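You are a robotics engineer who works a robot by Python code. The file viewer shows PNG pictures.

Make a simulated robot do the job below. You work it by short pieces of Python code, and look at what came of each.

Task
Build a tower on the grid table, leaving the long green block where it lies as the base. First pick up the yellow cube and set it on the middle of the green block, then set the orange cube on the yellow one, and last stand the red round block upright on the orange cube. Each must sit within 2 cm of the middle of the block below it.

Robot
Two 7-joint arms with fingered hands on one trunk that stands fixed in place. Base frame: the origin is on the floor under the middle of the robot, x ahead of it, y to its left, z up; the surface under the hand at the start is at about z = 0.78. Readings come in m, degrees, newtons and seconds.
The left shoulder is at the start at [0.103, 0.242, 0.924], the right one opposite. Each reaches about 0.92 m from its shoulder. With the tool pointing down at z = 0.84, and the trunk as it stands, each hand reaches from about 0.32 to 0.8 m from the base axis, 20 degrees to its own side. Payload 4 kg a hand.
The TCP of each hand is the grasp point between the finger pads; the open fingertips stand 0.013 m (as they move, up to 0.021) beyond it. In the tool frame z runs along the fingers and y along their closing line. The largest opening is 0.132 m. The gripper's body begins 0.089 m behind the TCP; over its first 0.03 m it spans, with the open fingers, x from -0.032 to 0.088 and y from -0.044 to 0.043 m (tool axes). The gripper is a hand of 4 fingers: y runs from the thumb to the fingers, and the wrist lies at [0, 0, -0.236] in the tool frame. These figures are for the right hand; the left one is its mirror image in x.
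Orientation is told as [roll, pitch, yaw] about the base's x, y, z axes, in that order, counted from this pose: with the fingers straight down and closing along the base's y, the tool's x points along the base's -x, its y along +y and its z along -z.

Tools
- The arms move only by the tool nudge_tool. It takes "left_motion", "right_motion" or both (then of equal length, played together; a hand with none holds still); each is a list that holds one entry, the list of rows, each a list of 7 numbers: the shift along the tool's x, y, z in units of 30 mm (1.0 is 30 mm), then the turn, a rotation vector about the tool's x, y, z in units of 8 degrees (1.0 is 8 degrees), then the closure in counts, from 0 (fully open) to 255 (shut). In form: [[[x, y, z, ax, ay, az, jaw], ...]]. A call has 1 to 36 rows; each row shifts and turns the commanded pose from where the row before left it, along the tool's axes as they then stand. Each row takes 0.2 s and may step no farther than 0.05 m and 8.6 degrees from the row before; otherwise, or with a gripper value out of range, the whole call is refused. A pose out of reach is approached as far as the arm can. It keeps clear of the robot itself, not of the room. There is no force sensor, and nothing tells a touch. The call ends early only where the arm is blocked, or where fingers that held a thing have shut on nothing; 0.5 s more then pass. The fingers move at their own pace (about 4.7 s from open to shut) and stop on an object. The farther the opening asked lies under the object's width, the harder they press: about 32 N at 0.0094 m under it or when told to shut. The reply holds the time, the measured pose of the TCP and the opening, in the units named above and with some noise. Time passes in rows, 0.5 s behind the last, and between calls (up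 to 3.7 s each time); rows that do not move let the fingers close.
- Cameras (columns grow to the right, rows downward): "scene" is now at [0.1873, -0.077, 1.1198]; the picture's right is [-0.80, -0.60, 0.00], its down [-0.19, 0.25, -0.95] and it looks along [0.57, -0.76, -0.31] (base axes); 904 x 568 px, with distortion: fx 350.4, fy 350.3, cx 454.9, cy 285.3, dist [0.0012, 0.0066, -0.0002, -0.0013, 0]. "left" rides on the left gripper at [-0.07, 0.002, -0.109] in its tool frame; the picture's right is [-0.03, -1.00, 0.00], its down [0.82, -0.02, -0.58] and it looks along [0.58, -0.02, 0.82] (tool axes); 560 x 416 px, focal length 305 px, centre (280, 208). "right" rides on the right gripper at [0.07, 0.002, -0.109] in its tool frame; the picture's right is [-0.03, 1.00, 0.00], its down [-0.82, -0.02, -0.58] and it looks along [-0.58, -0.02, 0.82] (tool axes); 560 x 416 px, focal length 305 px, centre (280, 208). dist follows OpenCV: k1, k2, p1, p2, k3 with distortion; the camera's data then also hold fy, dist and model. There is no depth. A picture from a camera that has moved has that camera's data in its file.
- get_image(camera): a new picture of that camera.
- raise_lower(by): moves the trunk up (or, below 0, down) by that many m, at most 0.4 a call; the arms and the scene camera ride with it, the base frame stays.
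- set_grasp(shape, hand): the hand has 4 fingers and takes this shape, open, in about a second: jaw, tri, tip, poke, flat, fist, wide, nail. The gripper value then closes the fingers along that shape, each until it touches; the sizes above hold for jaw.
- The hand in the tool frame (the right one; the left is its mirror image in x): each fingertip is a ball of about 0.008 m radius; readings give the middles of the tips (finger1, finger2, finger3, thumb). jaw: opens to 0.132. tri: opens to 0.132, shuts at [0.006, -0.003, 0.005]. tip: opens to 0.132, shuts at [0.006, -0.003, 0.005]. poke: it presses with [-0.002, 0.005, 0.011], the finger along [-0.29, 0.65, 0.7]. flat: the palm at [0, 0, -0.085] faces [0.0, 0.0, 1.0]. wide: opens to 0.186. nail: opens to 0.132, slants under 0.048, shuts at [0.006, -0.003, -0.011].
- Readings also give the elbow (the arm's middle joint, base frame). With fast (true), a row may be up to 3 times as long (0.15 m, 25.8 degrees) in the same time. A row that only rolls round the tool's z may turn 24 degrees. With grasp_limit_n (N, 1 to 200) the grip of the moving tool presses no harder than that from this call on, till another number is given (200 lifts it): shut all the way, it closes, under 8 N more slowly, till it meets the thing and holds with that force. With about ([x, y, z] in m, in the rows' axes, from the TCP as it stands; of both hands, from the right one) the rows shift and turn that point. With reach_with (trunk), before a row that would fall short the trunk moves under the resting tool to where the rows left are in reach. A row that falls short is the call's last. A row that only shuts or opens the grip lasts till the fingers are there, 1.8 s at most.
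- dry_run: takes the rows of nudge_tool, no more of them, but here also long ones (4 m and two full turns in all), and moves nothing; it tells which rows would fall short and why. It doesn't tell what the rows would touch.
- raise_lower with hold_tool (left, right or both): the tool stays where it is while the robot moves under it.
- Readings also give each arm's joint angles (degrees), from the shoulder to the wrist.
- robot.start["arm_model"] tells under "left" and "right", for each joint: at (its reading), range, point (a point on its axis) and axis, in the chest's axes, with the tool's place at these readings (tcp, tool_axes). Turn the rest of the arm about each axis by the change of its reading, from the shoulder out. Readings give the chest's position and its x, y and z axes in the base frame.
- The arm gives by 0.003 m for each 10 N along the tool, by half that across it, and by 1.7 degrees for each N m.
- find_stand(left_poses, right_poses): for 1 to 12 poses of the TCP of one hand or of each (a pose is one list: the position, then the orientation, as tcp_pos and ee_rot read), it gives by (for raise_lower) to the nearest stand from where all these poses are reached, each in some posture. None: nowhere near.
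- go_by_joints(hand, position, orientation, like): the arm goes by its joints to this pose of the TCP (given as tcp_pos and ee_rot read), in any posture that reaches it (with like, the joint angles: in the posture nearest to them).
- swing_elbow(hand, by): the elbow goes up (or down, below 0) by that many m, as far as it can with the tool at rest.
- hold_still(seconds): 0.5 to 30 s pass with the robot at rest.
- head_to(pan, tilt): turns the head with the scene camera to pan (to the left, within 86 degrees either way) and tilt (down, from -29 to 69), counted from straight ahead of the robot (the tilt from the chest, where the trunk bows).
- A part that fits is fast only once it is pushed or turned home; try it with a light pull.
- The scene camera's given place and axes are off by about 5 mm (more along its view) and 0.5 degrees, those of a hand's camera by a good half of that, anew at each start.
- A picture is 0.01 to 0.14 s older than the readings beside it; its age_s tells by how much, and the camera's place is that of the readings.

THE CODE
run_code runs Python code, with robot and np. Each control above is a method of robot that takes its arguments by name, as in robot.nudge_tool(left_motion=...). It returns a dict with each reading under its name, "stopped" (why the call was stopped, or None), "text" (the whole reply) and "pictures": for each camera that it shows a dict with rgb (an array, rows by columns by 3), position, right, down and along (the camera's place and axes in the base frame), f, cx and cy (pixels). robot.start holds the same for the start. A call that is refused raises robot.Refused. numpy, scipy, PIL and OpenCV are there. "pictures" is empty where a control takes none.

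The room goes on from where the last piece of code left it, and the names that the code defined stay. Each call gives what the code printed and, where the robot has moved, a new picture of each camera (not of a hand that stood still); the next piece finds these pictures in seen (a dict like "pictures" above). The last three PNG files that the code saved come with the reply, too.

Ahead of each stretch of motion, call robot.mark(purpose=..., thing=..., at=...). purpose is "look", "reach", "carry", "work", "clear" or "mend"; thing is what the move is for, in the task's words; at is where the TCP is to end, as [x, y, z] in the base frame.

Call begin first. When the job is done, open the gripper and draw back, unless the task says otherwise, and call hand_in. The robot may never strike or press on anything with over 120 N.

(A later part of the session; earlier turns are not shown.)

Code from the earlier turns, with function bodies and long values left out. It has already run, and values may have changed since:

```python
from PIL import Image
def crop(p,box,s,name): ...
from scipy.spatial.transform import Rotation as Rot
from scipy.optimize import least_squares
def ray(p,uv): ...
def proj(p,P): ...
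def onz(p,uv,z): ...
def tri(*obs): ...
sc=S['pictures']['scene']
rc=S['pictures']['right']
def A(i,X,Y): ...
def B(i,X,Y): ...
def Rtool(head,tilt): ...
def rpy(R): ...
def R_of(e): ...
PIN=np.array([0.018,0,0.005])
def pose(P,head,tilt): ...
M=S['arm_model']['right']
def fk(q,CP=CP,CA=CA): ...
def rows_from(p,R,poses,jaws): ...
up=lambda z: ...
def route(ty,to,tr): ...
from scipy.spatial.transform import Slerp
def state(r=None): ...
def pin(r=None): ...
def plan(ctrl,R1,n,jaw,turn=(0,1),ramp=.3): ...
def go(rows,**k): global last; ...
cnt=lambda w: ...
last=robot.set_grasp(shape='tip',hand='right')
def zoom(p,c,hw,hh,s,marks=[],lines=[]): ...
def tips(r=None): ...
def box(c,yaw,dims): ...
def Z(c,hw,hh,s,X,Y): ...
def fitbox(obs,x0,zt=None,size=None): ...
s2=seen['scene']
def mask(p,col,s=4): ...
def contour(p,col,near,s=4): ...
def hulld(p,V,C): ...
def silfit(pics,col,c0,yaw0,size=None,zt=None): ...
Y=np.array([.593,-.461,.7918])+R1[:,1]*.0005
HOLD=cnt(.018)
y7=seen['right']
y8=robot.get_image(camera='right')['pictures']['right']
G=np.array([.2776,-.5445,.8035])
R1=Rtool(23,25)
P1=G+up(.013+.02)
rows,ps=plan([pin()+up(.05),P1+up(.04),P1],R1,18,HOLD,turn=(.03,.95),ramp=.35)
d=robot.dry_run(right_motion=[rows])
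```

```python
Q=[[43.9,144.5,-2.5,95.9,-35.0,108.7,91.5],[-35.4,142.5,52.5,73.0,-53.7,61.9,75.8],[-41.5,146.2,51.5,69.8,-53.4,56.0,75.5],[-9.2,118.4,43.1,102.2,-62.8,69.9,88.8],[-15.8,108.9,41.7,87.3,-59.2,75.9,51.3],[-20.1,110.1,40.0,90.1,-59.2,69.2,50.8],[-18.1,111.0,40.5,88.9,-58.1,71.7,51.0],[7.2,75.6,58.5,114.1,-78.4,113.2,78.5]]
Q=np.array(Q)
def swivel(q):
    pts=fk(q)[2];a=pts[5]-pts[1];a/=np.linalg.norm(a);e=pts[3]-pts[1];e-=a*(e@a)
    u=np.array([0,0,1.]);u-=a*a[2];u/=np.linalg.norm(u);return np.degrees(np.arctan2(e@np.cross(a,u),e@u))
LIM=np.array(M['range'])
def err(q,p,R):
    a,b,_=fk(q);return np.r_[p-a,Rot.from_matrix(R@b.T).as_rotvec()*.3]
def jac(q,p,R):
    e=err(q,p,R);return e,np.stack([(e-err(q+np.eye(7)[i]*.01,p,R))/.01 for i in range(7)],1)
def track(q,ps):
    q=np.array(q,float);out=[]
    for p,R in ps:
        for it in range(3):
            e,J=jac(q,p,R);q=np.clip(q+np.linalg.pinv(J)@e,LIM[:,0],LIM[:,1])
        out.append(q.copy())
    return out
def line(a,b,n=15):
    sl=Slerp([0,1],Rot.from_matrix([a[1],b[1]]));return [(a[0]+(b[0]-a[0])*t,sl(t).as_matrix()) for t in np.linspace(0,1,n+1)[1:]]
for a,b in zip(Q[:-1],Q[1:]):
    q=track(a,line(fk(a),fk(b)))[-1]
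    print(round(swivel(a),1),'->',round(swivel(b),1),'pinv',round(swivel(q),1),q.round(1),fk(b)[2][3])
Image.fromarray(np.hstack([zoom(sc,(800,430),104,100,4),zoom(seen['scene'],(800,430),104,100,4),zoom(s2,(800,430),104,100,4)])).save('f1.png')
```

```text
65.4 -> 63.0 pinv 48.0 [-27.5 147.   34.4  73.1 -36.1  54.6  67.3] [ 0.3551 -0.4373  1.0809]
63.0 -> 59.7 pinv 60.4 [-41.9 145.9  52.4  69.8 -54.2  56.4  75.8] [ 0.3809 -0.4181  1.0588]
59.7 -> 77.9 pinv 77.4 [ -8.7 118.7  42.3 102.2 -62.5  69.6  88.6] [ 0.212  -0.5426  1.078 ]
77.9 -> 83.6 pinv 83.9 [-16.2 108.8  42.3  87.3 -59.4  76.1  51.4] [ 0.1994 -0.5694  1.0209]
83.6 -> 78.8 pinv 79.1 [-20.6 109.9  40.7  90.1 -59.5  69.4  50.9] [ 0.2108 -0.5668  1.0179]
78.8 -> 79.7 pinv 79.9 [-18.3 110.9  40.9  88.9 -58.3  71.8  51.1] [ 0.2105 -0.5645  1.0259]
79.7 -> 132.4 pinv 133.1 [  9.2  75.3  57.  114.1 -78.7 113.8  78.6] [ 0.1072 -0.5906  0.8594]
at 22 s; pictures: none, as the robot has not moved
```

View /workdir/runs/start0/f1.png

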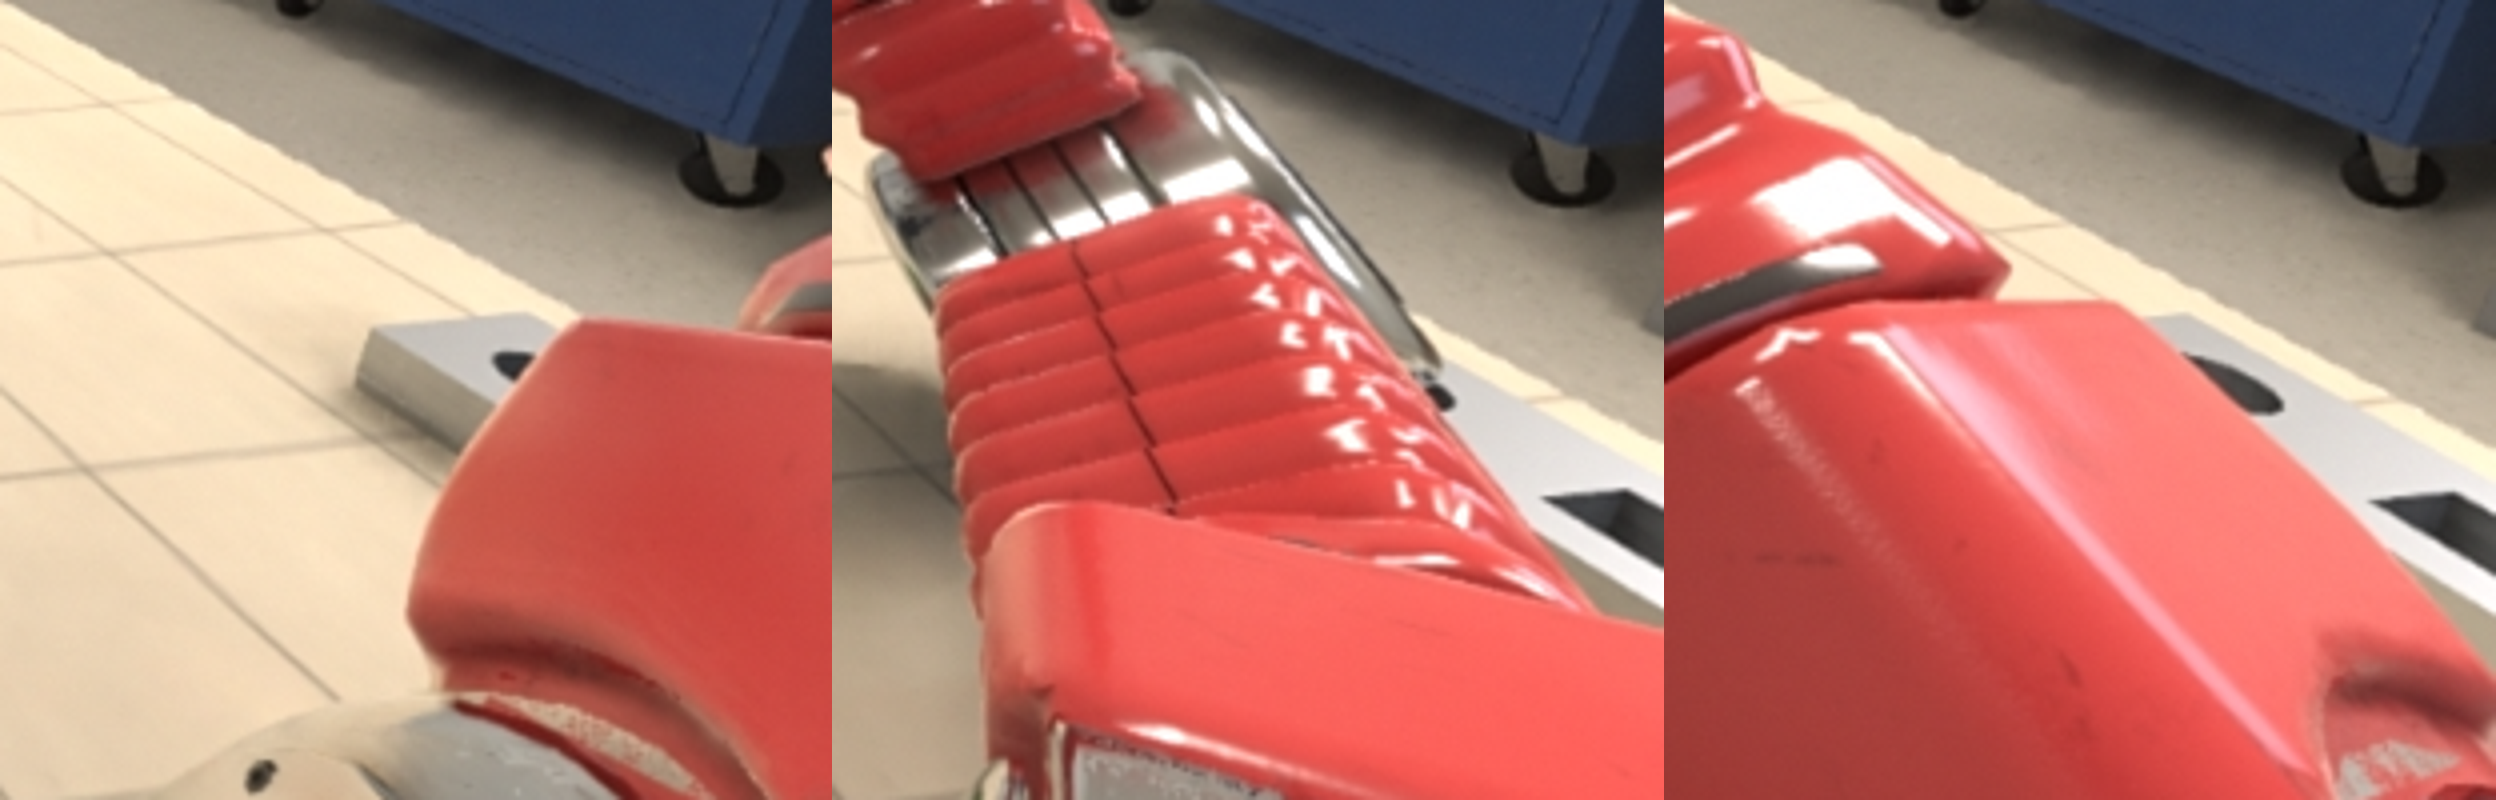

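```python
for i,q in enumerate(track(Q[-2],ps[:13])):
    if i>7: print(i+1,q.round(1),fk(q)[2][3],ps[i][0])
def swing(q,target):
    q=np.array(q,float);p,R,_=fk(q)
    for it in range(200):
        s=swivel(q)
        if abs(s-target)<.5: break
        e,J=jac(q,p,R);n=np.linalg.svd(J)[2][-1];g=(swivel(q+n*.1)-s)/.1
        q=q+n*np.clip((target-s)/g,-3,3)+np.linalg.pinv(J)@e
    return q
O=np.array([.585,-.808,.792]);RD=np.array([.862,-.444,.812])
def sim(q,wps,names=None):
    a=fk(q)
    for i,w in enumerate(wps):
        n=max(3,int(np.linalg.norm(w[0]-a[0])/.03));qs=np.array(track(q,line(a,w,n)));q=qs[-1];a=w
        mg=np.minimum(qs-LIM[:,0],LIM[:,1]-qs).min(0)
        print('  ',names[i] if names else i,q.round(0),'sw',round(swivel(q)),'min elbow z',round(min(fk(k)[2][3][2] for k in qs),3),'margin',round(mg.min()),'J',mg.argmin()+1,'err',round(np.linalg.norm(err(q,*w)),4))
    return q
def rest(to=42,tr=46,hr=15):
    return [pose(G+up(.04),23,25),pose(G+up(.013),23,25),pose(G+up(.07),23,25),
    pose(O+up(.04)+[-.03,.01,0],-16,to),pose(O,-16,to),pose(O+up(.06)+[-.02,.02,0],-16,to),pose(G+up(.07),23,to),pose(G+up(.037),23,to),pose(G+up(.10),23,to),
    pose(RD+up(.05)+[-.05,.013,0],-15,tr),pose(RD,-15,tr),pose(RD+up(.06)+[-.03,0,0],-15,tr),pose(G+up(.11),hr,tr),pose(G+up(.082),hr,tr),pose(G+up(.17),hr,tr)]
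names='Gh Gp Gu Oh O Ou Gh Gp Gu Rh R Ru Gh Gp Gu'.split()
for sw in (85,70,58):
    q=swing(Q[-1],sw);print(sw,q.round(0),fk(q)[2][3]);sim(q,rest(),names)
```

```text
9 [  8.5  79.3  48.4 110.8 -78.5 105.   74.5] [ 0.1166 -0.5933  0.8781] [ 0.4491 -0.4932  0.8704]
10 [  9.6  74.9  53.  113.5 -79.9 111.1  76.9] [ 0.1113 -0.5893  0.8531] [ 0.4233 -0.5007  0.8716]
11 [  9.3  71.1  58.3 116.  -80.6 115.   78.8] [ 0.1052 -0.5847  0.833 ] [ 0.3974 -0.5082  0.872 ]
12 [  6.1  68.5  65.4 118.  -80.1 115.   80.1] [ 0.0937 -0.5808  0.8199] [ 0.3715 -0.5157  0.8714]
13 [  0.4  66.3  73.6 119.7 -78.9 115.   80.7] [ 0.0759 -0.5773  0.8122] [ 0.3465 -0.5229  0.8696]
85 [-111.   61.  145.  114.  -55.   76.   63.] [ 0.0014 -0.5597  1.0432]
   Gh [-64.  53. 115. 123. -66.  94.  68.] sw 111 min elbow z 0.913 margin 0 J 1 err 0.0
   Gp [-63.  51. 109. 125. -68.  91.  67.] sw 108 min elbow z 0.907 margin 2 J 1 err 0.0
   Gu [-65.  56. 120. 121. -64.  98.  70.] sw 114 min elbow z 0.911 margin 1 J 1 err 0.0
   Oh [-66.  91. 103.  64. -91.  65.  80.] sw 106 min elbow z 0.923 margin 0 J 1 err 0.0008
   O [-66.  96.  97.  57. -87.  58.  76.] sw 100 min elbow z 0.933 margin 0 J 1 err 0.0061
   Ou [-60.  93. 100.  64. -93.  68.  82.] sw 108 min elbow z 0.935 margin 2 J 1 err 0.0
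   Gh [-49.  48. 111. 121. -61.  92.  64.] sw 124 min elbow z 0.855 margin 6 J 1 err 0.0
   Gp [-48.  45. 105. 123. -63.  89.  61.] sw 122 min elbow z 0.842 margin 17 J 1 err 0.0
   Gu [-51.  52. 116. 119. -59.  95.  67.] sw 127 min elbow z 0.85 margin 15 J 1 err 0.0
   Rh [ -66.  131.  102.   73. -120.   70.  130.] sw 101 min elbow z 0.876 margin 0 J 1 err 0.0
   R [ -66.  138.   97.   57. -118.   60.  125.] sw 98 min elbow z 0.953 margin 0 J 1 err 0.0281
   Ru [ -62.  134.   98.   64. -116.   67.  126.] sw 99 min elbow z 0.952 margin 0 J 1 err 0.0
   Gh [-46.  50. 117. 122. -63.  93.  75.] sw 132 min elbow z 0.849 margin 4 J 1 err 0.0
   Gp [-44.  47. 112. 124. -64.  91.  73.] sw 130 min elbow z 0.835 margin 20 J 4 err 0.0
   Gu [-50.  58. 128. 116. -60.  99.  81.] sw 139 min elbow z 0.85 margin 16 J 6 err 0.0
70 [-124.   51.  146.  114.  -45.   66.   54.] [-0.0031 -0.527   1.1058]
   Gh [-64.  53. 115. 123. -66.  94.  68.] sw 111 min elbow z 0.915 margin 0 J 1 err 0.0
   Gp [-64.  51. 110. 125. -68.  90.  67.] sw 108 min elbow z 0.908 margin 2 J 1 err 0.0
   Gu [-66.  55. 120. 121. -64.  98.  70.] sw 114 min elbow z 0.913 margin 0 J 1 err 0.0
   Oh [-66.  91. 103.  64. -91.  65.  80.] sw 106 min elbow z 0.924 margin 0 J 1 err 0.0008
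   O [-66.  96.  97.  57. -87.  58.  76.] sw 100 min elbow z 0.933 margin 0 J 1 err 0.0061
   Ou [-60.  93. 100.  64. -93.  68.  82.] sw 108 min elbow z 0.935 margin 2 J 1 err 0.0
   Gh [-49.  48. 111. 121. -61.  92.  64.] sw 124 min elbow z 0.855 margin 6 J 1 err 0.0
   Gp [-48.  45. 105. 123. -63.  89.  61.] sw 122 min elbow z 0.842 margin 17 J 1 err 0.0
   Gu [-51.  52. 116. 119. -59.  95.  67.] sw 127 min elbow z 0.85 margin 15 J 1 err 0.0
   Rh [ -66.  131.  102.   73. -120.   70.  130.] sw 101 min elbow z 0.876 margin 0 J 1 err 0.0
   R [ -66.  138.   97.   57. -118.   60.  125.] sw 98 min elbow z 0.953 margin 0 J 1 err 0.0281
   Ru [ -62.  134.   98.   64. -116.   67.  126.] sw 99 min elbow z 0.952 margin 0 J 1 err 0.0
   Gh [-46.  50. 117. 122. -63.  93.  75.] sw 132 min elbow z 0.849 margin 4 J 1 err 0.0
   Gp [-44.  47. 112. 124. -64.  91.  73.] sw 130 min elbow z 0.835 margin 20 J 4 err 0.0
   Gu [-50.  58. 128. 116. -60.  99.  81.] sw 139 min elbow z 0.85 margin 16 J 6 err 0.0
58 [-131.   43.  145.  114.  -35.   59.   45.] [ 0.0043 -0.4965  1.1499]
   Gh [-65.  53. 115. 123. -66.  94.  68.] sw 110 min elbow z 0.916 margin 0 J 1 err 0.0
   Gp [-64.  51. 110. 125. -68.  90.  66.] sw 108 min elbow z 0.91 margin 1 J 1 err 0.0
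   Gu [-66.  55. 121. 121. -64.  98.  70.] sw 113 min elbow z 0.914 margin 0 J 1 err 0.0
   Oh [-66.  91. 103.  64. -91.  65.  80.] sw 106 min elbow z 0.924 margin 0 J 1 err 0.0008
   O [-66.  96.  97.  57. -87.  58.  76.] sw 100 min elbow z 0.933 margin 0 J 1 err 0.0061
   Ou [-60.  93. 100.  64. -93.  68.  82.] sw 108 min elbow z 0.935 margin 2 J 1 err 0.0
   Gh [-49.  48. 111. 121. -61.  92.  64.] sw 124 min elbow z 0.855 margin 6 J 1 err 0.0
   Gp [-48.  45. 105. 123. -63.  89.  61.] sw 122 min elbow z 0.842 margin 17 J 1 err 0.0
   Gu [-51.  52. 116. 119. -59.  95.  67.] sw 127 min elbow z 0.85 margin 15 J 1 err 0.0
   Rh [ -66.  131.  102.   73. -120.   70.  130.] sw 101 min elbow z 0.876 margin 0 J 1 err 0.0
   R [ -66.  138.   97.   57. -118.   60.  125.] sw 98 min elbow z 0.953 margin 0 J 1 err 0.0281
   Ru [ -62.  134.   98.   64. -116.   67.  126.] sw 99 min elbow z 0.952 margin 0 J 1 err 0.0
   Gh [-46.  50. 117. 122. -63.  93.  75.] sw 132 min elbow z 0.849 margin 4 J 1 err 0.0
   Gp [-44.  47. 112. 124. -64.  91.  73.] sw 130 min elbow z 0.835 margin 20 J 4 err 0.0
   Gu [-50.  58. 128. 116. -60.  99.  81.] sw 139 min elbow z 0.85 margin 16 J 6 err 0.0
at 22 s; pictures: none, as the robot has not moved
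```

```python
def ik(p,R,sw,seed):
    f=lambda q:np.r_[err(q,p,R)*1000,(swivel(q)-sw)]
    s=least_squares(f,seed,bounds=(LIM[:,0],LIM[:,1]));return s.x,np.linalg.norm(s.fun)
for sw in (90,80,70,60,50,45):
    q,e=ik(*pose(G+up(.05),23,25),sw,[40,125,0,120,-45,70,60]);print(sw,q.round(0),round(e,2),fk(q)[2][3])
    tr=[fk(Q[-1]+(q-Q[-1])*t) for t in np.linspace(0,1,9)]
    print(' pinch path',[list((a[0]+a[1]@PIN).round(3).tolist()) for a in tr],'elbow z',[round(float(a[2][3][2]),3) for a in tr])
    sim(q,rest(),names)
```

```text
2 err 0.0
   Gu [ 81. 140. -52. 121. -48.  74.  54.] sw 81 min elbow z 1.052 margin 7 J 2 err 0.0
   Oh [ 44.  87.  -2.  64. -96.  69.  80.] sw 112 min elbow z 0.917 margin 10 J 2 err 0.0144
   O [  65.   76.  -14.   57. -107.   70.   75.] sw 124 min elbow z 0.881 margin 44 J 6 err 0.0
   Ou [  66.   80.  -13.   64. -106.   76.   80.] sw 124 min elbow z 0.888 margin 39 J 6 err 0.0
   Gh [ 93. 144. -63. 121. -41.  67.  44.] sw 88 min elbow z 1.006 margin 3 J 2 err 0.0
   Gp [ 95. 145. -69. 123. -44.  64.  42.] sw 87 min elbow z 1.0 margin 2 J 2 err 0.0
   Gu [ 92. 144. -58. 119. -39.  70.  46.] sw 90 min elbow z 1.006 margin 3 J 2 err 0.0
   Rh [-24. 147.  15.  74. -64.  28. 133.] sw 35 min elbow z 1.03 margin 0 J 2 err 0.0518
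   R [-39. 147.  27.  57. -67.  31. 127.] sw 40 min elbow z 1.06 margin 0 J 2 err 0.041
   Ru [-30. 147.  28.  64. -70.  37. 128.] sw 43 min elbow z 1.075 margin 0 J 2 err 0.0024
   Gh [101. 144. -58. 122. -45.  69.  58.] sw 100 min elbow z 0.977 margin 3 J 2 err 0.0
   Gp [103. 145. -63. 124. -48.  67.  56.] sw 98 min elbow z 0.966 margin 2 J 2 err 0.0
   Gu [ 96. 142. -48. 116. -41.  75.  61.] sw 103 min elbow z 0.977 margin 3 J 2 err 0.0
70 [ 73. 145. -56. 122. -43.  65.  47.] 0.0 [-0.1085 -0.465   1.0999]
 pinch path [[0.398, -0.511, 0.877], [0.423, -0.469, 0.889], [0.432, -0.441, 0.893], [0.428, -0.432, 0.89], [0.414, -0.439, 0.884], [0.391, -0.459, 0.879], [0.36, -0.488, 0.873], [0.322, -0.518, 0.866], [0.278, -0.545, 0.853]] elbow z [0.859, 0.909, 0.96, 1.008, 1.05, 1.083, 1.103, 1.109, 1.1]
   Gh [ 73. 145. -57. 123. -44.  63.  47.] sw 70 min elbow z 1.098 margin 2 J 2 err 0.0
   Gp [ 73. 144. -61. 125. -46.  60.  46.] sw 68 min elbow z 1.093 margin 2 J 2 err 0.0
   Gu [ 72. 145. -53. 121. -41.  67.  47.] sw 71 min elbow z 1.096 margin 2 J 2 err 0.0
   Oh [ 17. 109. -11.  64. -56.  46.  73.] sw 69 min elbow z 1.03 margin 4 J 2 err 0.0
   O [ -5. 107.   5.  57. -51.  43.  69.] sw 65 min elbow z 1.011 margin 39 J 2 err 0.0
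   Ou [ 15. 110.  -7.  64. -58.  48.  76.] sw 70 min elbow z 1.019 margin 37 J 2 err 0.0
   Gh [ 91. 145. -64. 121. -39.  65.  42.] sw 86 min elbow z 1.023 margin 2 J 2 err 0.0
   Gp [ 92. 145. -69. 123. -42.  62.  40.] sw 84 min elbow z 1.013 margin 2 J 2 err 0.0
   Gu [ 89. 145. -59. 119. -37.  69.  43.] sw 87 min elbow z 1.019 margin 2 J 2 err 0.0
   Rh [-23. 147.  11.  74. -60.  26. 131.] sw 32 min elbow z 1.043 margin 0 J 2 err 0.0732
   R [-39. 147.  25.  58. -65.  30. 126.] sw 39 min elbow z 1.062 margin 0 J 2 err 0.0493
   Ru [-30. 147.  27.  65. -69.  36. 128.] sw 42 min elbow z 1.076 margin 0 J 2 err 0.0073
   Gh [101. 144. -58. 122. -45.  69.  58.] sw 99 min elbow z 0.979 margin 3 J 2 err 0.0
   Gp [102. 145. -63. 124. -47.  67.  56.] sw 98 min elbow z 0.969 margin 2 J 2 err 0.0
   Gu [ 96. 142. -48. 116. -41.  75.  61.] sw 102 min elbow z 0.98 margin 3 J 2 err 0.0
60 [ 68. 147. -56. 122. -39.  62.  43.] 5.42 [-0.0999 -0.4557  1.1204]
 pinch path [[0.398, -0.511, 0.877], [0.424, -0.467, 0.888], [0.432, -0.438, 0.889], [0.428, -0.426, 0.884], [0.414, -0.433, 0.876], [0.392, -0.453, 0.87], [0.361, -0.482, 0.865], [0.324, -0.514, 0.861], [0.279, -0.545, 0.853]] elbow z [0.859, 0.91, 0.962, 1.012, 1.056, 1.091, 1.115, 1.125, 1.12]
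   Gh [ 69. 147. -57. 123. -40.  60.  43.] sw 65 min elbow z 1.118 margin 0 J 2 err 0.0001
   Gp [ 69. 146. -61. 125. -42.  57.  43.] sw 63 min elbow z 1.113 margin 0 J 2 err 0.0
   Gu [ 69. 147. -53. 121. -38.  65.  44.] sw 67 min elbow z 1.117 margin 0 J 2 err 0.0054
   Oh [ 15. 112. -15.  64. -47.  43.  69.] sw 62 min elbow z 1.048 margin 2 J 2 err 0.0
   O [ -5. 110.  -0.  57. -44.  41.  66.] sw 60 min elbow z 1.022 margin 36 J 2 err 0.0
   Ou [ 13. 114. -12.  64. -49.  44.  72.] sw 62 min elbow z 1.034 margin 33 J 2 err 0.0
   Gh [ 87. 147. -64. 121. -36.  63.  38.] sw 81 min elbow z 1.042 margin 0 J 2 err 0.0001
   Gp [ 88. 147. -69. 123. -38.  59.  37.] sw 80 min elbow z 1.033 margin 0 J 2 err 0.0
   Gu [ 86. 147. -59. 119. -33.  66.  40.] sw 83 min elbow z 1.038 margin 0 J 2 err 0.0004
   Rh [-22. 147.   5.  76. -51.  22. 127.] sw 28 min elbow z 1.062 margin 0 J 2 err 0.1097
   R [-38. 147.  22.  58. -61.  29. 125.] sw 36 min elbow z 1.065 margin 0 J 2 err 0.0654
   Ru [-29. 147.  25.  65. -67.  35. 127.] sw 41 min elbow z 1.079 margin 0 J 2 err 0.0169
   Gh [100. 145. -58. 122. -45.  69.  57.] sw 98 min elbow z 0.983 margin 2 J 2 err 0.0
   Gp [102. 145. -63. 124. -47.  66.  55.] sw 97 min elbow z 0.973 margin 2 J 2 err 0.0
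   Gu [ 95. 142. -48. 116. -40.  74.  60.] sw 101 min elbow z 0.983 margin 2 J 2 err 0.0
50 [ 67. 147. -56. 122. -38.  61.  42.] 14.6 [-0.0943 -0.4556  1.1261]
 pinch path [[0.398, -0.511, 0.877], [0.424, -0.467, 0.887], [0.432, -0.437, 0.887], [0.428, -0.425, 0.881], [0.414, -0.431, 0.873], [0.393, -0.451, 0.867], [0.363, -0.48, 0.862], [0.326, -0.514, 0.858], [0.282, -0.546, 0.852]] elbow z [0.859, 0.91, 0.962, 1.012, 1.056, 1.092, 1.117, 1.129, 1.126]
   Gh [ 68. 147. -58. 123. -39.  60.  42.] sw 64 min elbow z 1.121 margin 0 J 2 err 0.0034
   Gp [ 68. 146. -61. 125. -42.  56.  42.] sw 63 min elbow z 1.117 margin 0 J 2 err 0.0
   Gu [ 69. 147. -53. 121. -37.  65.  43.] sw 66 min elbow z 1.12 margin 0 J 2 err 0.0073
   Oh [ 14. 113. -16.  64. -47.  42.  69.] sw 61 min elbow z 1.05 margin 2 J 2 err 0.0
   O [ -5. 110.  -1.  57. -44.  41.  66.] sw 59 min elbow z 1.023 margin 35 J 2 err 0.0
   Ou [ 13. 114. -13.  64. -48.  44.  72.] sw 61 min elbow z 1.035 margin 33 J 2 err 0.0
   Gh [ 87. 147. -64. 121. -35.  63.  38.] sw 81 min elbow z 1.044 margin 0 J 2 err 0.0012
   Gp [ 88. 147. -69. 123. -38.  59.  36.] sw 80 min elbow z 1.034 margin 0 J 2 err 0.0
   Gu [ 85. 147. -59. 119. -33.  66.  40.] sw 83 min elbow z 1.04 margin 0 J 2 err 0.0011
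   Rh [-22. 147.   5.  76. -51.  21. 127.] sw 28 min elbow z 1.063 margin 0 J 2 err 0.1115
   R [-38. 147.  21.  58. -61.  29. 125.] sw 36 min elbow z 1.065 margin 0 J 2 err 0.0663
   Ru [-29. 147.  25.  65. -67.  35. 127.] sw 41 min elbow z 1.079 margin 0 J 2 err 0.0175
   Gh [100. 145. -58. 122. -45.  69.  57.] sw 98 min elbow z 0.983 margin 2 J 2 err 0.0
   Gp [102. 146. -63. 124. -47.  66.  55.] sw 97 min elbow z 0.973 margin 1 J 2 err 0.0
   Gu [ 95. 142. -48. 116. -40.  74.  60.] sw 101 min elbow z 0.984 margin 2 J 2 err 0.0
45 [ 66. 147. -56. 121. -37.  61.  42.] 19.19 [-0.0915 -0.4556  1.1288]
 pinch path [[0.398, -0.511, 0.877], [0.424, -0.466, 0.886], [0.432, -0.436, 0.886], [0.428, -0.425, 0.88], [0.415, -0.431, 0.872], [0.393, -0.451, 0.865], [0.364, -0.48, 0.86], [0.327, -0.513, 0.857], [0.283, -0.547, 0.851]] elbow z [0.859, 0.91, 0.962, 1.012, 1.056, 1.092, 1.118, 1.13, 1.129]
   Gh [ 68. 147. -58. 123. -39.  60.  42.] sw 63 min elbow z 1.122 margin 0 J 2 err 0.005
   Gp [ 68. 146. -61. 125. -41.  56.  42.] sw 62 min elbow z 1.118 margin 0 J 2 err 0.0
   Gu [ 68. 147. -53. 121. -37.  65.  43.] sw 66 min elbow z 1.121 margin 0 J 2 err 0.008
   Oh [ 14. 113. -16.  64. -46.  42.  69.] sw 61 min elbow z 1.05 margin 2 J 2 err 0.0
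   O [ -5. 110.  -1.  57. -43.  40.  65.] sw 59 min elbow z 1.024 margin 35 J 2 err 0.0
   Ou [ 13. 114. -13.  64. -47.  44.  71.] sw 61 min elbow z 1.036 margin 33 J 2 err 0.0
   Gh [ 86. 147. -64. 121. -35.  63.  38.] sw 81 min elbow z 1.044 margin 0 J 2 err 0.0016
   Gp [ 88. 147. -69. 123. -38.  59.  36.] sw 79 min elbow z 1.035 margin 0 J 2 err 0.0
   Gu [ 85. 147. -59. 119. -33.  66.  40.] sw 83 min elbow z 1.04 margin 0 J 2 err 0.0013
   Rh [-22. 147.   5.  76. -51.  21. 127.] sw 28 min elbow z 1.063 margin 0 J 2 err 0.1121
   R [-38. 147.  21.  58. -61.  29. 125.] sw 36 min elbow z 1.065 margin 0 J 2 err 0.0666
   Ru [-29. 147.  25.  65. -67.  35. 127.] sw 41 min elbow z 1.079 margin 0 J 2 err 0.0176
   Gh [100. 145. -58. 122. -44.  69.  57.] sw 98 min elbow z 0.983 margin 2 J 2 err 0.0
   Gp [102. 146. -63. 124. -47.  66.  55.] sw 97 min elbow z 0.973 margin 1 J 2 err 0.0
   Gu [ 95. 142. -48. 116. -40.  74.  60.] sw 101 min elbow z 0.984 margin 2 J 2 err 0.0
at 22 s; pictures: none, as the robot has not moved
```

```python
p,R=pose(G+up(.052),23,25)
q,e=ik(p,R,72,[70,140,-50,120,-45,65,50]);print(q)
robot.mark(purpose='mend',thing='yellow cube',at=[float(v) for v in p])
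last=robot.go_by_joints(hand='right',position=[float(v) for v in p],orientation=[float(v) for v in rpy(R)],like=[float(v) for v in q])
print('\n'.join(l for l in last['text'].split('\n') if not l.startswith('left')));print(pin())
```

```text
[ 74.4851 144.2038 -55.4006 122.1688 -43.9546  66.1566  48.1622]
Traceback (most recent call last):
  File "code23", line 5, in <module>
    last=robot.go_by_joints(hand='right',position=[float(v) for v in p],orientation=[float(v) for v in rpy(R)],like=[float(v) for v in q])
Refused: it found no way there; nothing moved
at 22 s; pictures: scene
```

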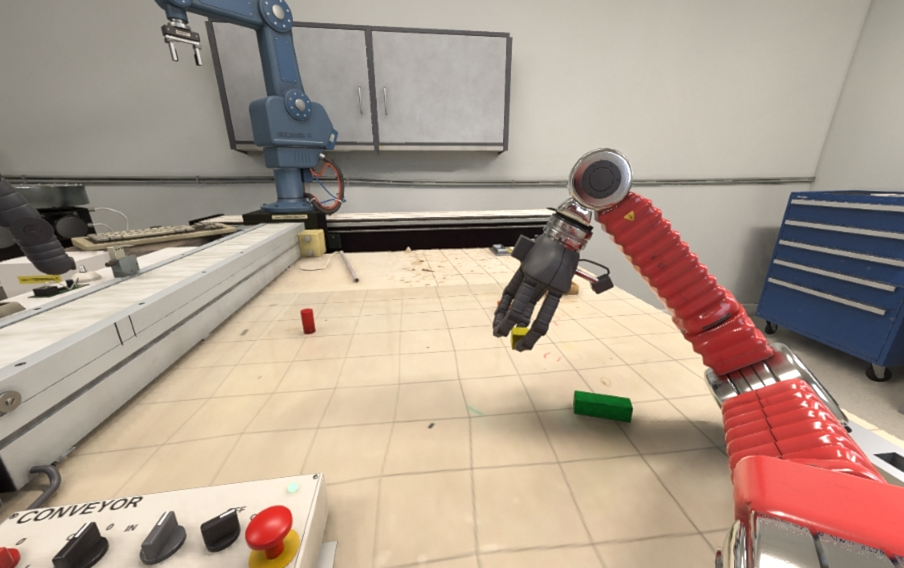

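```python
def show():
    print('\n'.join(l for l in last['text'].split('\n') if not l.startswith('left')));print('pinch',pin())
for h,sw in [(.08,74),(.08,80),(.11,78)]:
    p,R=pose(G+up(h),23,25)
    q,e=ik(p,R,sw,[70,140,-50,120,-45,65,50]);print(h,sw,q)
    robot.mark(purpose='mend',thing='yellow cube',at=[float(v) for v in p])
    try:
        last=robot.go_by_joints(hand='right',position=[float(v) for v in p],orientation=[float(v) for v in rpy(R)],like=[float(v) for v in q]);show();break
    except robot.Refused as ex: print(ex)
```

```text
0.08 74 [ 74.216  144.3304 -51.1913 119.6387 -41.9561  70.2679  48.9663]
it found no way there; nothing moved
0.08 80 [ 79.0942 141.184  -50.8236 119.6381 -45.9055  73.9864  53.0184]
it found no way there; nothing moved
0.11 78 [ 75.0183 143.122  -46.4499 116.5239 -41.2896  75.692   51.2093]
it found no way there; nothing moved
at 22 s; pictures: scene
```

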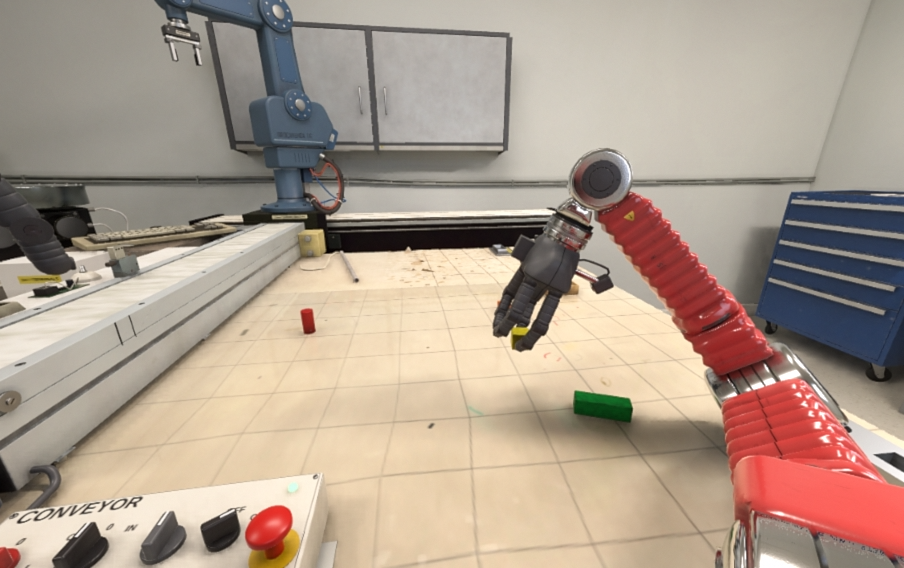

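```python
p,R=pose(G+up(.06),23,25)
qt,e=ik(p,R,73,[70,140,-50,120,-45,65,50])
for sw in (132,124,118,112):
    qs=swing(Q[-1],sw);print(sw,qs.round(0),fk(qs)[2][3])
    tr=[fk(qs+(qt-qs)*t) for t in np.linspace(0,1,7)]
    upc=Rtool(0,25).T@[0,0,1]
    print(' pinch',[(a[0]+a[1]@PIN).round(3).tolist() for a in tr],'\n elbow z',[round(float(a[2][3][2]),3) for a in tr],'cube tilt',[round(float(np.degrees(np.arccos(min(1,(a[1]@upc)[2]))))) for a in tr])
def swingpath(q,t0,t1):
    out=[]
    for t in np.arange(t0,t1,-8): q=swing(q,t);out.append(q)
    return out
for name,w in [('tilt15',pose(pin(),30,15)),('tilt10',pose(pin(),30,10)),('x+3',pose(pin()+[.03,0,0],32,25)),('x+6',pose(pin()+[.06,0,0],32,25)),('x+9',pose(pin()+[.09,0,0],32,25)),('y-8',pose(pin()+[0,-.08,0],32,25)),('y-15',pose(pin()+[-.05,-.15,0],32,25))]:
    q=track(Q[-1],line(fk(Q[-1]),w,5))[-1];print(name,q.round(0),round(swivel(q)),fk(q)[2][3]);print('   ',[k[:3].round(0).tolist() for k in swingpath(q,swivel(q)-4,68)])
```

```text
132 [  7.  76.  58. 114. -78. 113.  78.] [ 0.1072 -0.5906  0.8594]
 pinch [[0.398, -0.511, 0.877], [0.427, -0.46, 0.894], [0.43, -0.436, 0.897], [0.413, -0.442, 0.893], [0.381, -0.471, 0.887], [0.335, -0.509, 0.879], [0.278, -0.545, 0.863]] 
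 elbow z [0.859, 0.925, 0.991, 1.048, 1.087, 1.103, 1.091] cube tilt [0, 7, 12, 15, 15, 10, 0]
124 [-20.  78.  80. 114. -75. 106.  77.] [ 0.0806 -0.5938  0.8866]
 pinch [[0.398, -0.511, 0.877], [0.438, -0.441, 0.882], [0.445, -0.405, 0.884], [0.431, -0.412, 0.883], [0.398, -0.45, 0.883], [0.345, -0.502, 0.882], [0.278, -0.545, 0.863]] 
 elbow z [0.887, 0.936, 0.999, 1.06, 1.104, 1.117, 1.091] cube tilt [0, 4, 10, 14, 16, 11, 0]
118 [-43.  78.  99. 114. -72. 101.  75.] [ 0.0634 -0.5938  0.9076]
 pinch [[0.398, -0.511, 0.877], [0.444, -0.427, 0.87], [0.455, -0.379, 0.869], [0.444, -0.382, 0.869], [0.413, -0.429, 0.876], [0.355, -0.494, 0.882], [0.278, -0.545, 0.863]] 
 elbow z [0.908, 0.935, 0.994, 1.06, 1.111, 1.126, 1.091] cube tilt [0, 1, 6, 13, 16, 12, 0]
112 [-65.  76. 117. 114. -69.  96.  73.] [ 0.0464 -0.5917  0.9321]
 pinch [[0.398, -0.511, 0.877], [0.447, -0.418, 0.854], [0.462, -0.355, 0.85], [0.454, -0.352, 0.852], [0.426, -0.405, 0.865], [0.365, -0.484, 0.88], [0.278, -0.545, 0.863]] 
 elbow z [0.932, 0.931, 0.979, 1.051, 1.113, 1.133, 1.091] cube tilt [0, 3, 3, 10, 15, 13, 0]
tilt15 [  4.  83.  55. 112. -78. 115.  83.] 122 [ 0.1163 -0.5955  0.8994]
    [[-18.0, 84.0, 75.0], [-73.0, 83.0, 125.0], [-100.0, 78.0, 147.0], [-113.0, 72.0, 154.0], [-121.0, 66.0, 156.0], [-126.0, 60.0, 157.0], [-131.0, 55.0, 156.0]]
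tilt10 [  3.  86.  53. 111. -77. 115.  83.] 117 [ 0.1226 -0.596   0.9205]
    [[-47.0, 87.0, 100.0], [-106.0, 83.0, 155.0], [-119.0, 77.0, 162.0], [-126.0, 70.0, 164.0], [-130.0, 64.0, 163.0], [-134.0, 58.0, 162.0]]
x+3 [  6.  80.  54. 110. -78. 107.  77.] 126 [ 0.1131 -0.5939  0.8819]
    [[-10.0, 81.0, 67.0], [-52.0, 82.0, 104.0], [-86.0, 78.0, 133.0], [-104.0, 74.0, 145.0], [-114.0, 68.0, 150.0], [-122.0, 63.0, 152.0], [-127.0, 57.0, 152.0]]
x+6 [  4.  85.  50. 106. -78. 101.  76.] 118 [ 0.121  -0.5958  0.9095]
    [[-26.0, 86.0, 78.0], [-94.0, 83.0, 141.0], [-115.0, 78.0, 156.0], [-124.0, 72.0, 160.0], [-130.0, 66.0, 160.0], [-135.0, 61.0, 159.0]]
x+9 [  2.  90.  46. 102. -76.  95.  74.] 110 [ 0.1313 -0.5951  0.9401]
    [[45.0, 93.0, 1.0], [44.0, 99.0, -3.0], [41.0, 105.0, -6.0], [39.0, 111.0, -9.0], [36.0, 117.0, -12.0]]
y-8 [  5.  76.  61. 100. -84. 115.  64.] 135 [ 0.1045 -0.5911  0.8618]
    [[-6.0, 77.0, 69.0], [-33.0, 78.0, 91.0], [-60.0, 77.0, 112.0], [-81.0, 74.0, 126.0], [-96.0, 70.0, 135.0], [-107.0, 66.0, 140.0], [-115.0, 61.0, 142.0], [-122.0, 57.0, 142.0]]
y-15 [ -7.  75.  78.  89. -88. 115.  50.] 140 [ 0.0822 -0.5906  0.8631]
    [[-16.0, 75.0, 84.0], [-37.0, 75.0, 99.0], [-56.0, 74.0, 111.0], [-73.0, 71.0, 121.0], [-86.0, 68.0, 127.0], [-97.0, 65.0, 131.0], [-105.0, 61.0, 133.0], [-113.0, 57.0, 134.0], [-120.0, 53.0, 134.0]]
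at 22 s; pictures: none, as the robot has not moved
```

```python
w=pose(pin()+[.12,.02,0],32,25)
qs=track(Q[-1],line(fk(Q[-1]),w,8));print([round(float(fk(k)[2][3][2]),3) for k in qs],qs[-1],swivel(qs[-1]))
for sw in (70,60,55,50,45):
    q=swing(qs[-1],sw);print(sw,q.round(0),fk(q)[2][3]);sim(q,rest()[:8],names)
```

```text
[0.871, 0.884, 0.897, 0.912, 0.927, 0.943, 0.959, 0.975] [ -1.1584  96.7151  43.5075 100.1458 -72.2611  87.4504  75.0212] 101.40165462419542
70 [ 25. 119.  -3. 100. -50.  66.  63.] [ 0.1172 -0.5525  1.0947]
   Gh [ 78. 142. -57. 123. -48.  67.  51.] sw 76 min elbow z 1.071 margin 5 J 2 err 0.0
   Gp [ 79. 142. -62. 125. -51.  64.  51.] sw 74 min elbow z 1.066 margin 5 J 2 err 0.0
   Gu [ 78. 142. -52. 121. -45.  71.  51.] sw 77 min elbow z 1.07 margin 5 J 2 err 0.0
   Oh [ 21. 101.  -1.  64. -73.  54.  78.] sw 85 min elbow z 0.989 margin 8 J 2 err 0.0
   O [ -7. 104.  14.  57. -60.  46.  72.] sw 73 min elbow z 0.989 margin 43 J 2 err 0.0
   Ou [ 15. 103.   5.  64. -72.  55.  80.] sw 84 min elbow z 0.997 margin 44 J 2 err 0.0
   Gh [ 94. 144. -63. 121. -42.  68.  45.] sw 89 min elbow z 0.971 margin 3 J 2 err 0.0
   Gp [ 96. 144. -69. 123. -44.  64.  43.] sw 88 min elbow z 0.996 margin 3 J 2 err 0.0
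60 [ 23. 126.  -9. 100. -41.  60.  57.] [ 0.1184 -0.5295  1.131 ]
   Gh [ 72. 146. -57. 123. -42.  62.  45.] sw 68 min elbow z 1.105 margin 1 J 2 err 0.0
   Gp [ 72. 145. -61. 125. -45.  58.  45.] sw 66 min elbow z 1.1 margin 2 J 2 err 0.0
   Gu [ 71. 146. -53. 121. -40.  66.  46.] sw 69 min elbow z 1.104 margin 1 J 2 err 0.0
   Oh [ 16. 110. -13.  64. -52.  44.  72.] sw 66 min elbow z 1.038 margin 4 J 2 err 0.0
   O [ -5. 109.   3.  57. -49.  42.  68.] sw 63 min elbow z 1.016 margin 38 J 2 err 0.0
   Ou [ 14. 112.  -9.  64. -54.  46.  74.] sw 67 min elbow z 1.026 margin 35 J 2 err 0.0
   Gh [ 89. 146. -64. 121. -38.  64.  40.] sw 84 min elbow z 1.031 margin 1 J 2 err 0.0
   Gp [ 91. 146. -69. 123. -40.  61.  39.] sw 82 min elbow z 1.022 margin 1 J 2 err 0.0
55 [ 22. 130. -11. 100. -36.  57.  53.] [ 0.1209 -0.5168  1.1475]
   Gh [ 68. 147. -58. 123. -39.  60.  42.] sw 64 min elbow z 1.121 margin 0 J 2 err 0.0035
   Gp [ 68. 146. -61. 125. -42.  56.  42.] sw 62 min elbow z 1.117 margin 0 J 2 err 0.0
   Gu [ 69. 147. -53. 121. -37.  65.  43.] sw 66 min elbow z 1.12 margin 0 J 2 err 0.0074
   Oh [ 14. 113. -16.  64. -47.  42.  69.] sw 61 min elbow z 1.05 margin 2 J 2 err 0.0
   O [ -5. 110.  -1.  57. -44.  41.  66.] sw 59 min elbow z 1.023 margin 35 J 2 err 0.0
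   Ou [ 13. 114. -13.  64. -48.  44.  72.] sw 61 min elbow z 1.035 margin 33 J 2 err 0.0
   Gh [ 87. 147. -64. 121. -35.  63.  38.] sw 81 min elbow z 1.044 margin 0 J 2 err 0.0012
   Gp [ 88. 147. -69. 123. -38.  59.  36.] sw 80 min elbow z 1.034 margin 0 J 2 err 0.0
50 [ 21. 133. -14. 100. -31.  55.  49.] [ 0.1247 -0.5032  1.163 ]
   Gh [ 65. 147. -58. 123. -36.  58.  39.] sw 60 min elbow z 1.132 margin 0 J 2 err 0.0175
   Gp [ 66. 147. -61. 125. -40.  55.  40.] sw 60 min elbow z 1.126 margin 0 J 2 err 0.0019
   Gu [ 68. 147. -54. 121. -36.  64.  42.] sw 65 min elbow z 1.124 margin 0 J 2 err 0.012
   Oh [ 14. 114. -17.  64. -44.  42.  68.] sw 59 min elbow z 1.054 margin 2 J 2 err 0.0
   O [ -5. 111.  -2.  57. -42.  40.  65.] sw 58 min elbow z 1.026 margin 35 J 2 err 0.0
   Ou [ 12. 115. -14.  64. -45.  43.  71.] sw 60 min elbow z 1.038 margin 32 J 2 err 0.0
   Gh [ 86. 147. -64. 121. -35.  62.  37.] sw 80 min elbow z 1.047 margin 0 J 2 err 0.004
   Gp [ 87. 147. -69. 123. -37.  59.  36.] sw 79 min elbow z 1.037 margin 0 J 2 err 0.0002
45 [ 20. 137. -16. 100. -25.  53.  45.] [ 0.1297 -0.4888  1.1774]
   Gh [ 62. 147. -58. 123. -33.  56.  36.] sw 58 min elbow z 1.14 margin 0 J 2 err 0.0299
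   Gp [ 65. 147. -61. 125. -38.  54.  38.] sw 58 min elbow z 1.131 margin 0 J 2 err 0.0083
   Gu [ 67. 147. -54. 121. -36.  64.  42.] sw 64 min elbow z 1.127 margin 0 J 2 err 0.0157
   Oh [ 13. 114. -17.  64. -43.  41.  67.] sw 58 min elbow z 1.056 margin 1 J 2 err 0.0
   O [ -5. 111.  -3.  57. -41.  40.  64.] sw 57 min elbow z 1.028 margin 34 J 2 err 0.0
   Ou [ 12. 116. -14.  64. -44.  43.  70.] sw 58 min elbow z 1.041 margin 31 J 2 err 0.0
   Gh [ 85. 147. -64. 121. -34.  62.  37.] sw 79 min elbow z 1.05 margin 0 J 2 err 0.0062
   Gp [ 87. 147. -69. 123. -37.  59.  35.] sw 78 min elbow z 1.039 margin 0 J 2 err 0.0014
at 22 s; pictures: none, as the robot has not moved
```

```python
def qnow(): return np.array(last['right_joint angles'])
def check(rows,ps):
    qs=np.array(track(qnow(),ps));ez=[round(float(fk(k)[2][3][2]),3) for k in qs]
    print('elbow z',ez,'end q',qs[-1].round(0),'max dq',np.abs(np.diff(qs,axis=0)).max().round(1),'margin',np.minimum(qs-LIM[:,0],LIM[:,1]-qs).min(0).round(0))
    d=robot.dry_run(right_motion=[rows]);print(d['text'].split('\nright fingertips')[0])
    return d['text'].startswith('every'),min(ez)
R1=Rtool(32,25);P1=pin()+[.12,.02,0]
robot.mark(purpose='mend',thing='yellow cube',at=[float(v) for v in P1-R1@PIN])
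rows,ps=plan([P1],R1,8,HOLD,ramp=.4)
ok,ez=check(rows,ps)
if ok:
    go(rows)
    if last['stopped'] is None and qnow()[1]>93:
        last=robot.swing_elbow(hand='right',by=float(1.115-last['right_elbow'][2]));show()
```

```text
max step 0.02277814222105479 0.14073516297089458
elbow z [0.86, 0.871, 0.889, 0.911, 0.934, 0.957, 0.971, 0.975] end q [ -1.  97.  43. 100. -72.  87.  75.] max dq 5.0 margin [65. 50. 89. 30. 85.  3. 94.]
every row is in reach
stopped None
t: 23.4
right_tcp_pos: [0.5297, -0.4839, 0.8872]
right_ee_rot: [-0.3, -24.9, 32.2]
right_gripper_width: 0.0214
right_shape: tip
right_fingertips: [[0.0181, 0.0207, 0.0047], [-0.0179, 0.012, 0.0018], [-0.0174, -0.0121, 0.002], [0.0184, -0.018, 0.0053]]
right_joint angles: [-0.2, 97.2, 42.7, 100.1, -72.0, 87.5, 75.0]
right_elbow: [0.1471, -0.588, 0.9778]
right joints allow a turn about the tool's z of: [90.0, -240.0]
trunk travel left (down, up): [-0.156, 0.6]
chest position: [0.0845, 0.0002, 0.9291]
chest axes: [[0.9454, 0.0, -0.3258], [0.0, 1.0, 0.0], [0.3258, 0.0, 0.9454]]
head pan, tilt: [-52.8, 18.1]
pinch [ 0.5177 -0.4915  0.8751]
t: 25.5
right_tcp_pos: [0.5285, -0.4847, 0.8867]
right_ee_rot: [-0.1, -25.2, 32.0]
right_gripper_width: 0.0214
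right_shape: tip
right_fingertips: [[0.0181, 0.0207, 0.0047], [-0.0179, 0.012, 0.0018], [-0.0174, -0.0121, 0.002], [0.0184, -0.018, 0.0053]]
right_joint angles: [25.0, 121.1, -4.7, 100.0, -47.4, 64.2, 61.0]
right_elbow: [0.1156, -0.5488, 1.1041]
trunk travel left (down, up): [-0.156, 0.6]
chest position: [0.0858, 0.0008, 0.9272]
chest axes: [[0.9451, 0.0001, -0.3267], [-0.0001, 1.0, 0.0002], [0.3267, -0.0001, 0.9451]]
head pan, tilt: [-52.8, 18.1]
pinch [ 0.5165 -0.4922  0.8745]
at 26 s; pictures: scene, right
```

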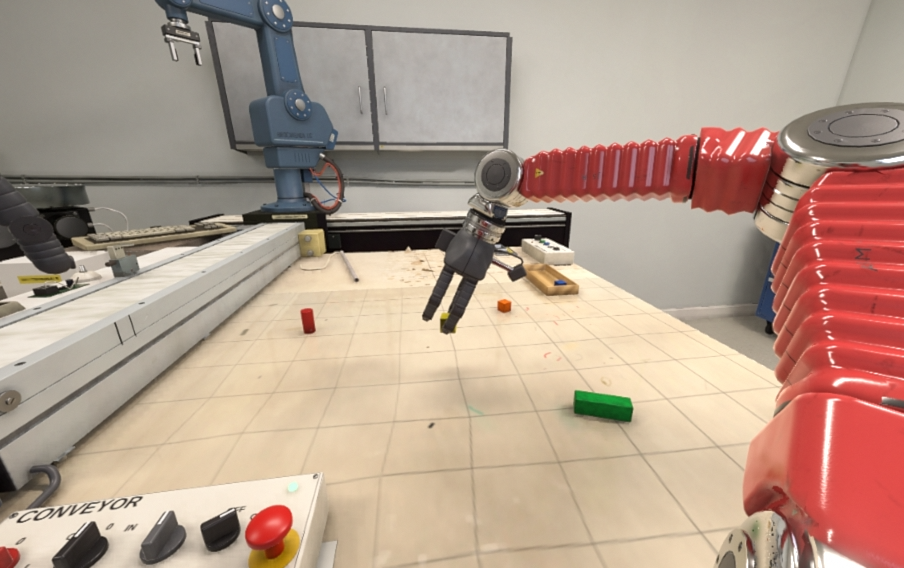

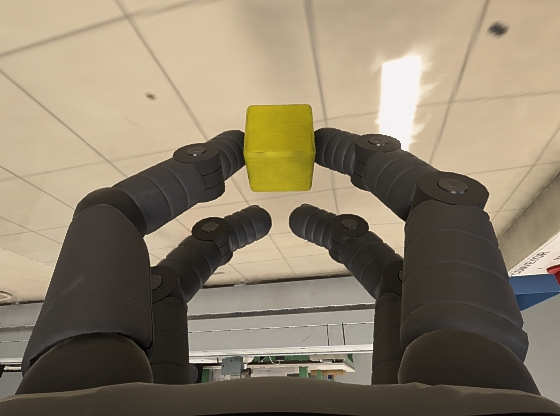

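```python
s9=seen['scene']
R1=Rtool(23,25);P1=G+up(.013+.022)
robot.mark(purpose='carry',thing='yellow cube',at=[float(v) for v in G+up(.013)-R1@PIN])
rows,ps=plan([P1+up(.045),P1],R1,15,HOLD,turn=(0,.9),ramp=.35)
ok,ez=check(rows,ps)
if ok and ez>.95: go(rows)
```

```text
max step 0.024111076587317988 0.9356410323615945
elbow z [1.105, 1.103, 1.101, 1.099, 1.098, 1.098, 1.098, 1.098, 1.096, 1.093, 1.09, 1.085, 1.081, 1.078, 1.078] end q [ 77. 143. -58. 124. -47.  66.  50.] max dq 6.6 margin [ 92.   4.  89.  20. 115.  48. 110.]
every row is in reach
stopped None
t: 28.8
right_tcp_pos: [0.293, -0.5385, 0.8529]
right_ee_rot: [0.0, -24.7, 23.1]
right_gripper_width: 0.0214
right_shape: tip
right_fingertips: [[0.0181, 0.0207, 0.0047], [-0.0179, 0.012, 0.0018], [-0.0174, -0.0121, 0.002], [0.0184, -0.018, 0.0053]]
right_joint angles: [85.8, 138.2, -57.7, 123.4, -53.3, 72.8, 56.2]
right_elbow: [-0.1172, -0.4996, 1.0364]
right joints allow a turn about the tool's z of: [120.0, -240.0]
trunk travel left (down, up): [-0.156, 0.6]
chest position: [0.0856, 0.0009, 0.9277]
chest axes: [[0.9454, 0.0001, -0.326], [-0.0001, 1.0, 0.0], [0.326, 0.0, 0.9454]]
head pan, tilt: [-52.8, 18.1]
pinch [ 0.2799 -0.5441  0.8408]
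at 29 s; pictures: scene, right
```

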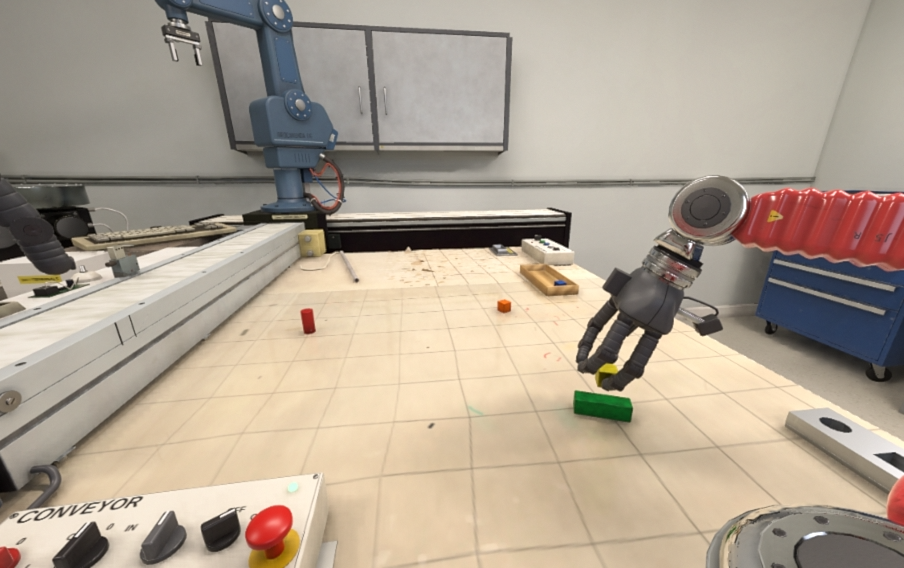

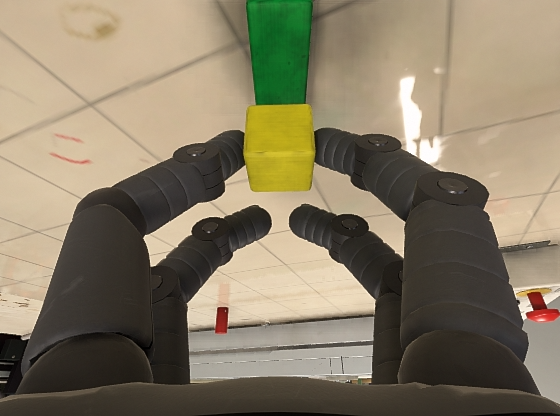

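```python
g1=seen['right'];sg1=seen['scene']
xy,e=silfit([g1],'y',pin(),23,size=.0245);print('cube',xy,e)
Yc=np.array([xy[0],xy[1],xy[2]+.01225])
def gfit(pics,zt):
    Cs=[]
    for p in pics:
        C=contour(p,'g',G)[::3]
        if p is g1: C=C[(C[:,1]>4)&(C[:,1]<98)]
        if p is rc: C=C[(C[:,1]>3)]
        Cs.append(C)
    def f(x):
        V,_=box(np.array([x[0],x[1],zt+x[5]/2]),x[2],x[3:6])
        return np.concatenate([hulld(p,V,C) for p,C in zip(pics,Cs)])
    s=least_squares(f,[.278,-.545,23,.075,.0245,.0245],x_scale=[.01,.01,10,.01,.01,.01],loss='soft_l1',f_scale=.5);return s.x,np.sqrt(np.mean(s.fun**2))
print(gfit([sg1],.7788));print(gfit([g1,rc],.7788));print(gfit([g1,rc,sg1],.7788))
L=box(Yc,xy[3],[.0245]*3)[1]+box(G-up(.01225),23,[.075,.0245,.0245])[1]
Image.fromarray(np.hstack([zoom(sg1,(603,392),45,40,10,lines=L),zoom(g1,(280,100),70,100,4,lines=L)])).save('g1.png')
```

```text
cube [ 0.2779 -0.5443  0.8275 23.1363  0.0245] 0.6847006749843673
(array([ 0.2784, -0.5538, 22.6318,  0.075 ,  0.0226,  0.0235]), np.float64(0.151926478718206))
(array([ 0.2779, -0.5438, 22.3161,  0.0718,  0.0243,  0.023 ]), np.float64(0.5683324940618664))
(array([ 0.2766, -0.5443, 22.316 ,  0.0732,  0.0229,  0.0295]), np.float64(1.451601961797066))
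at 29 s; pictures: g1.png
```

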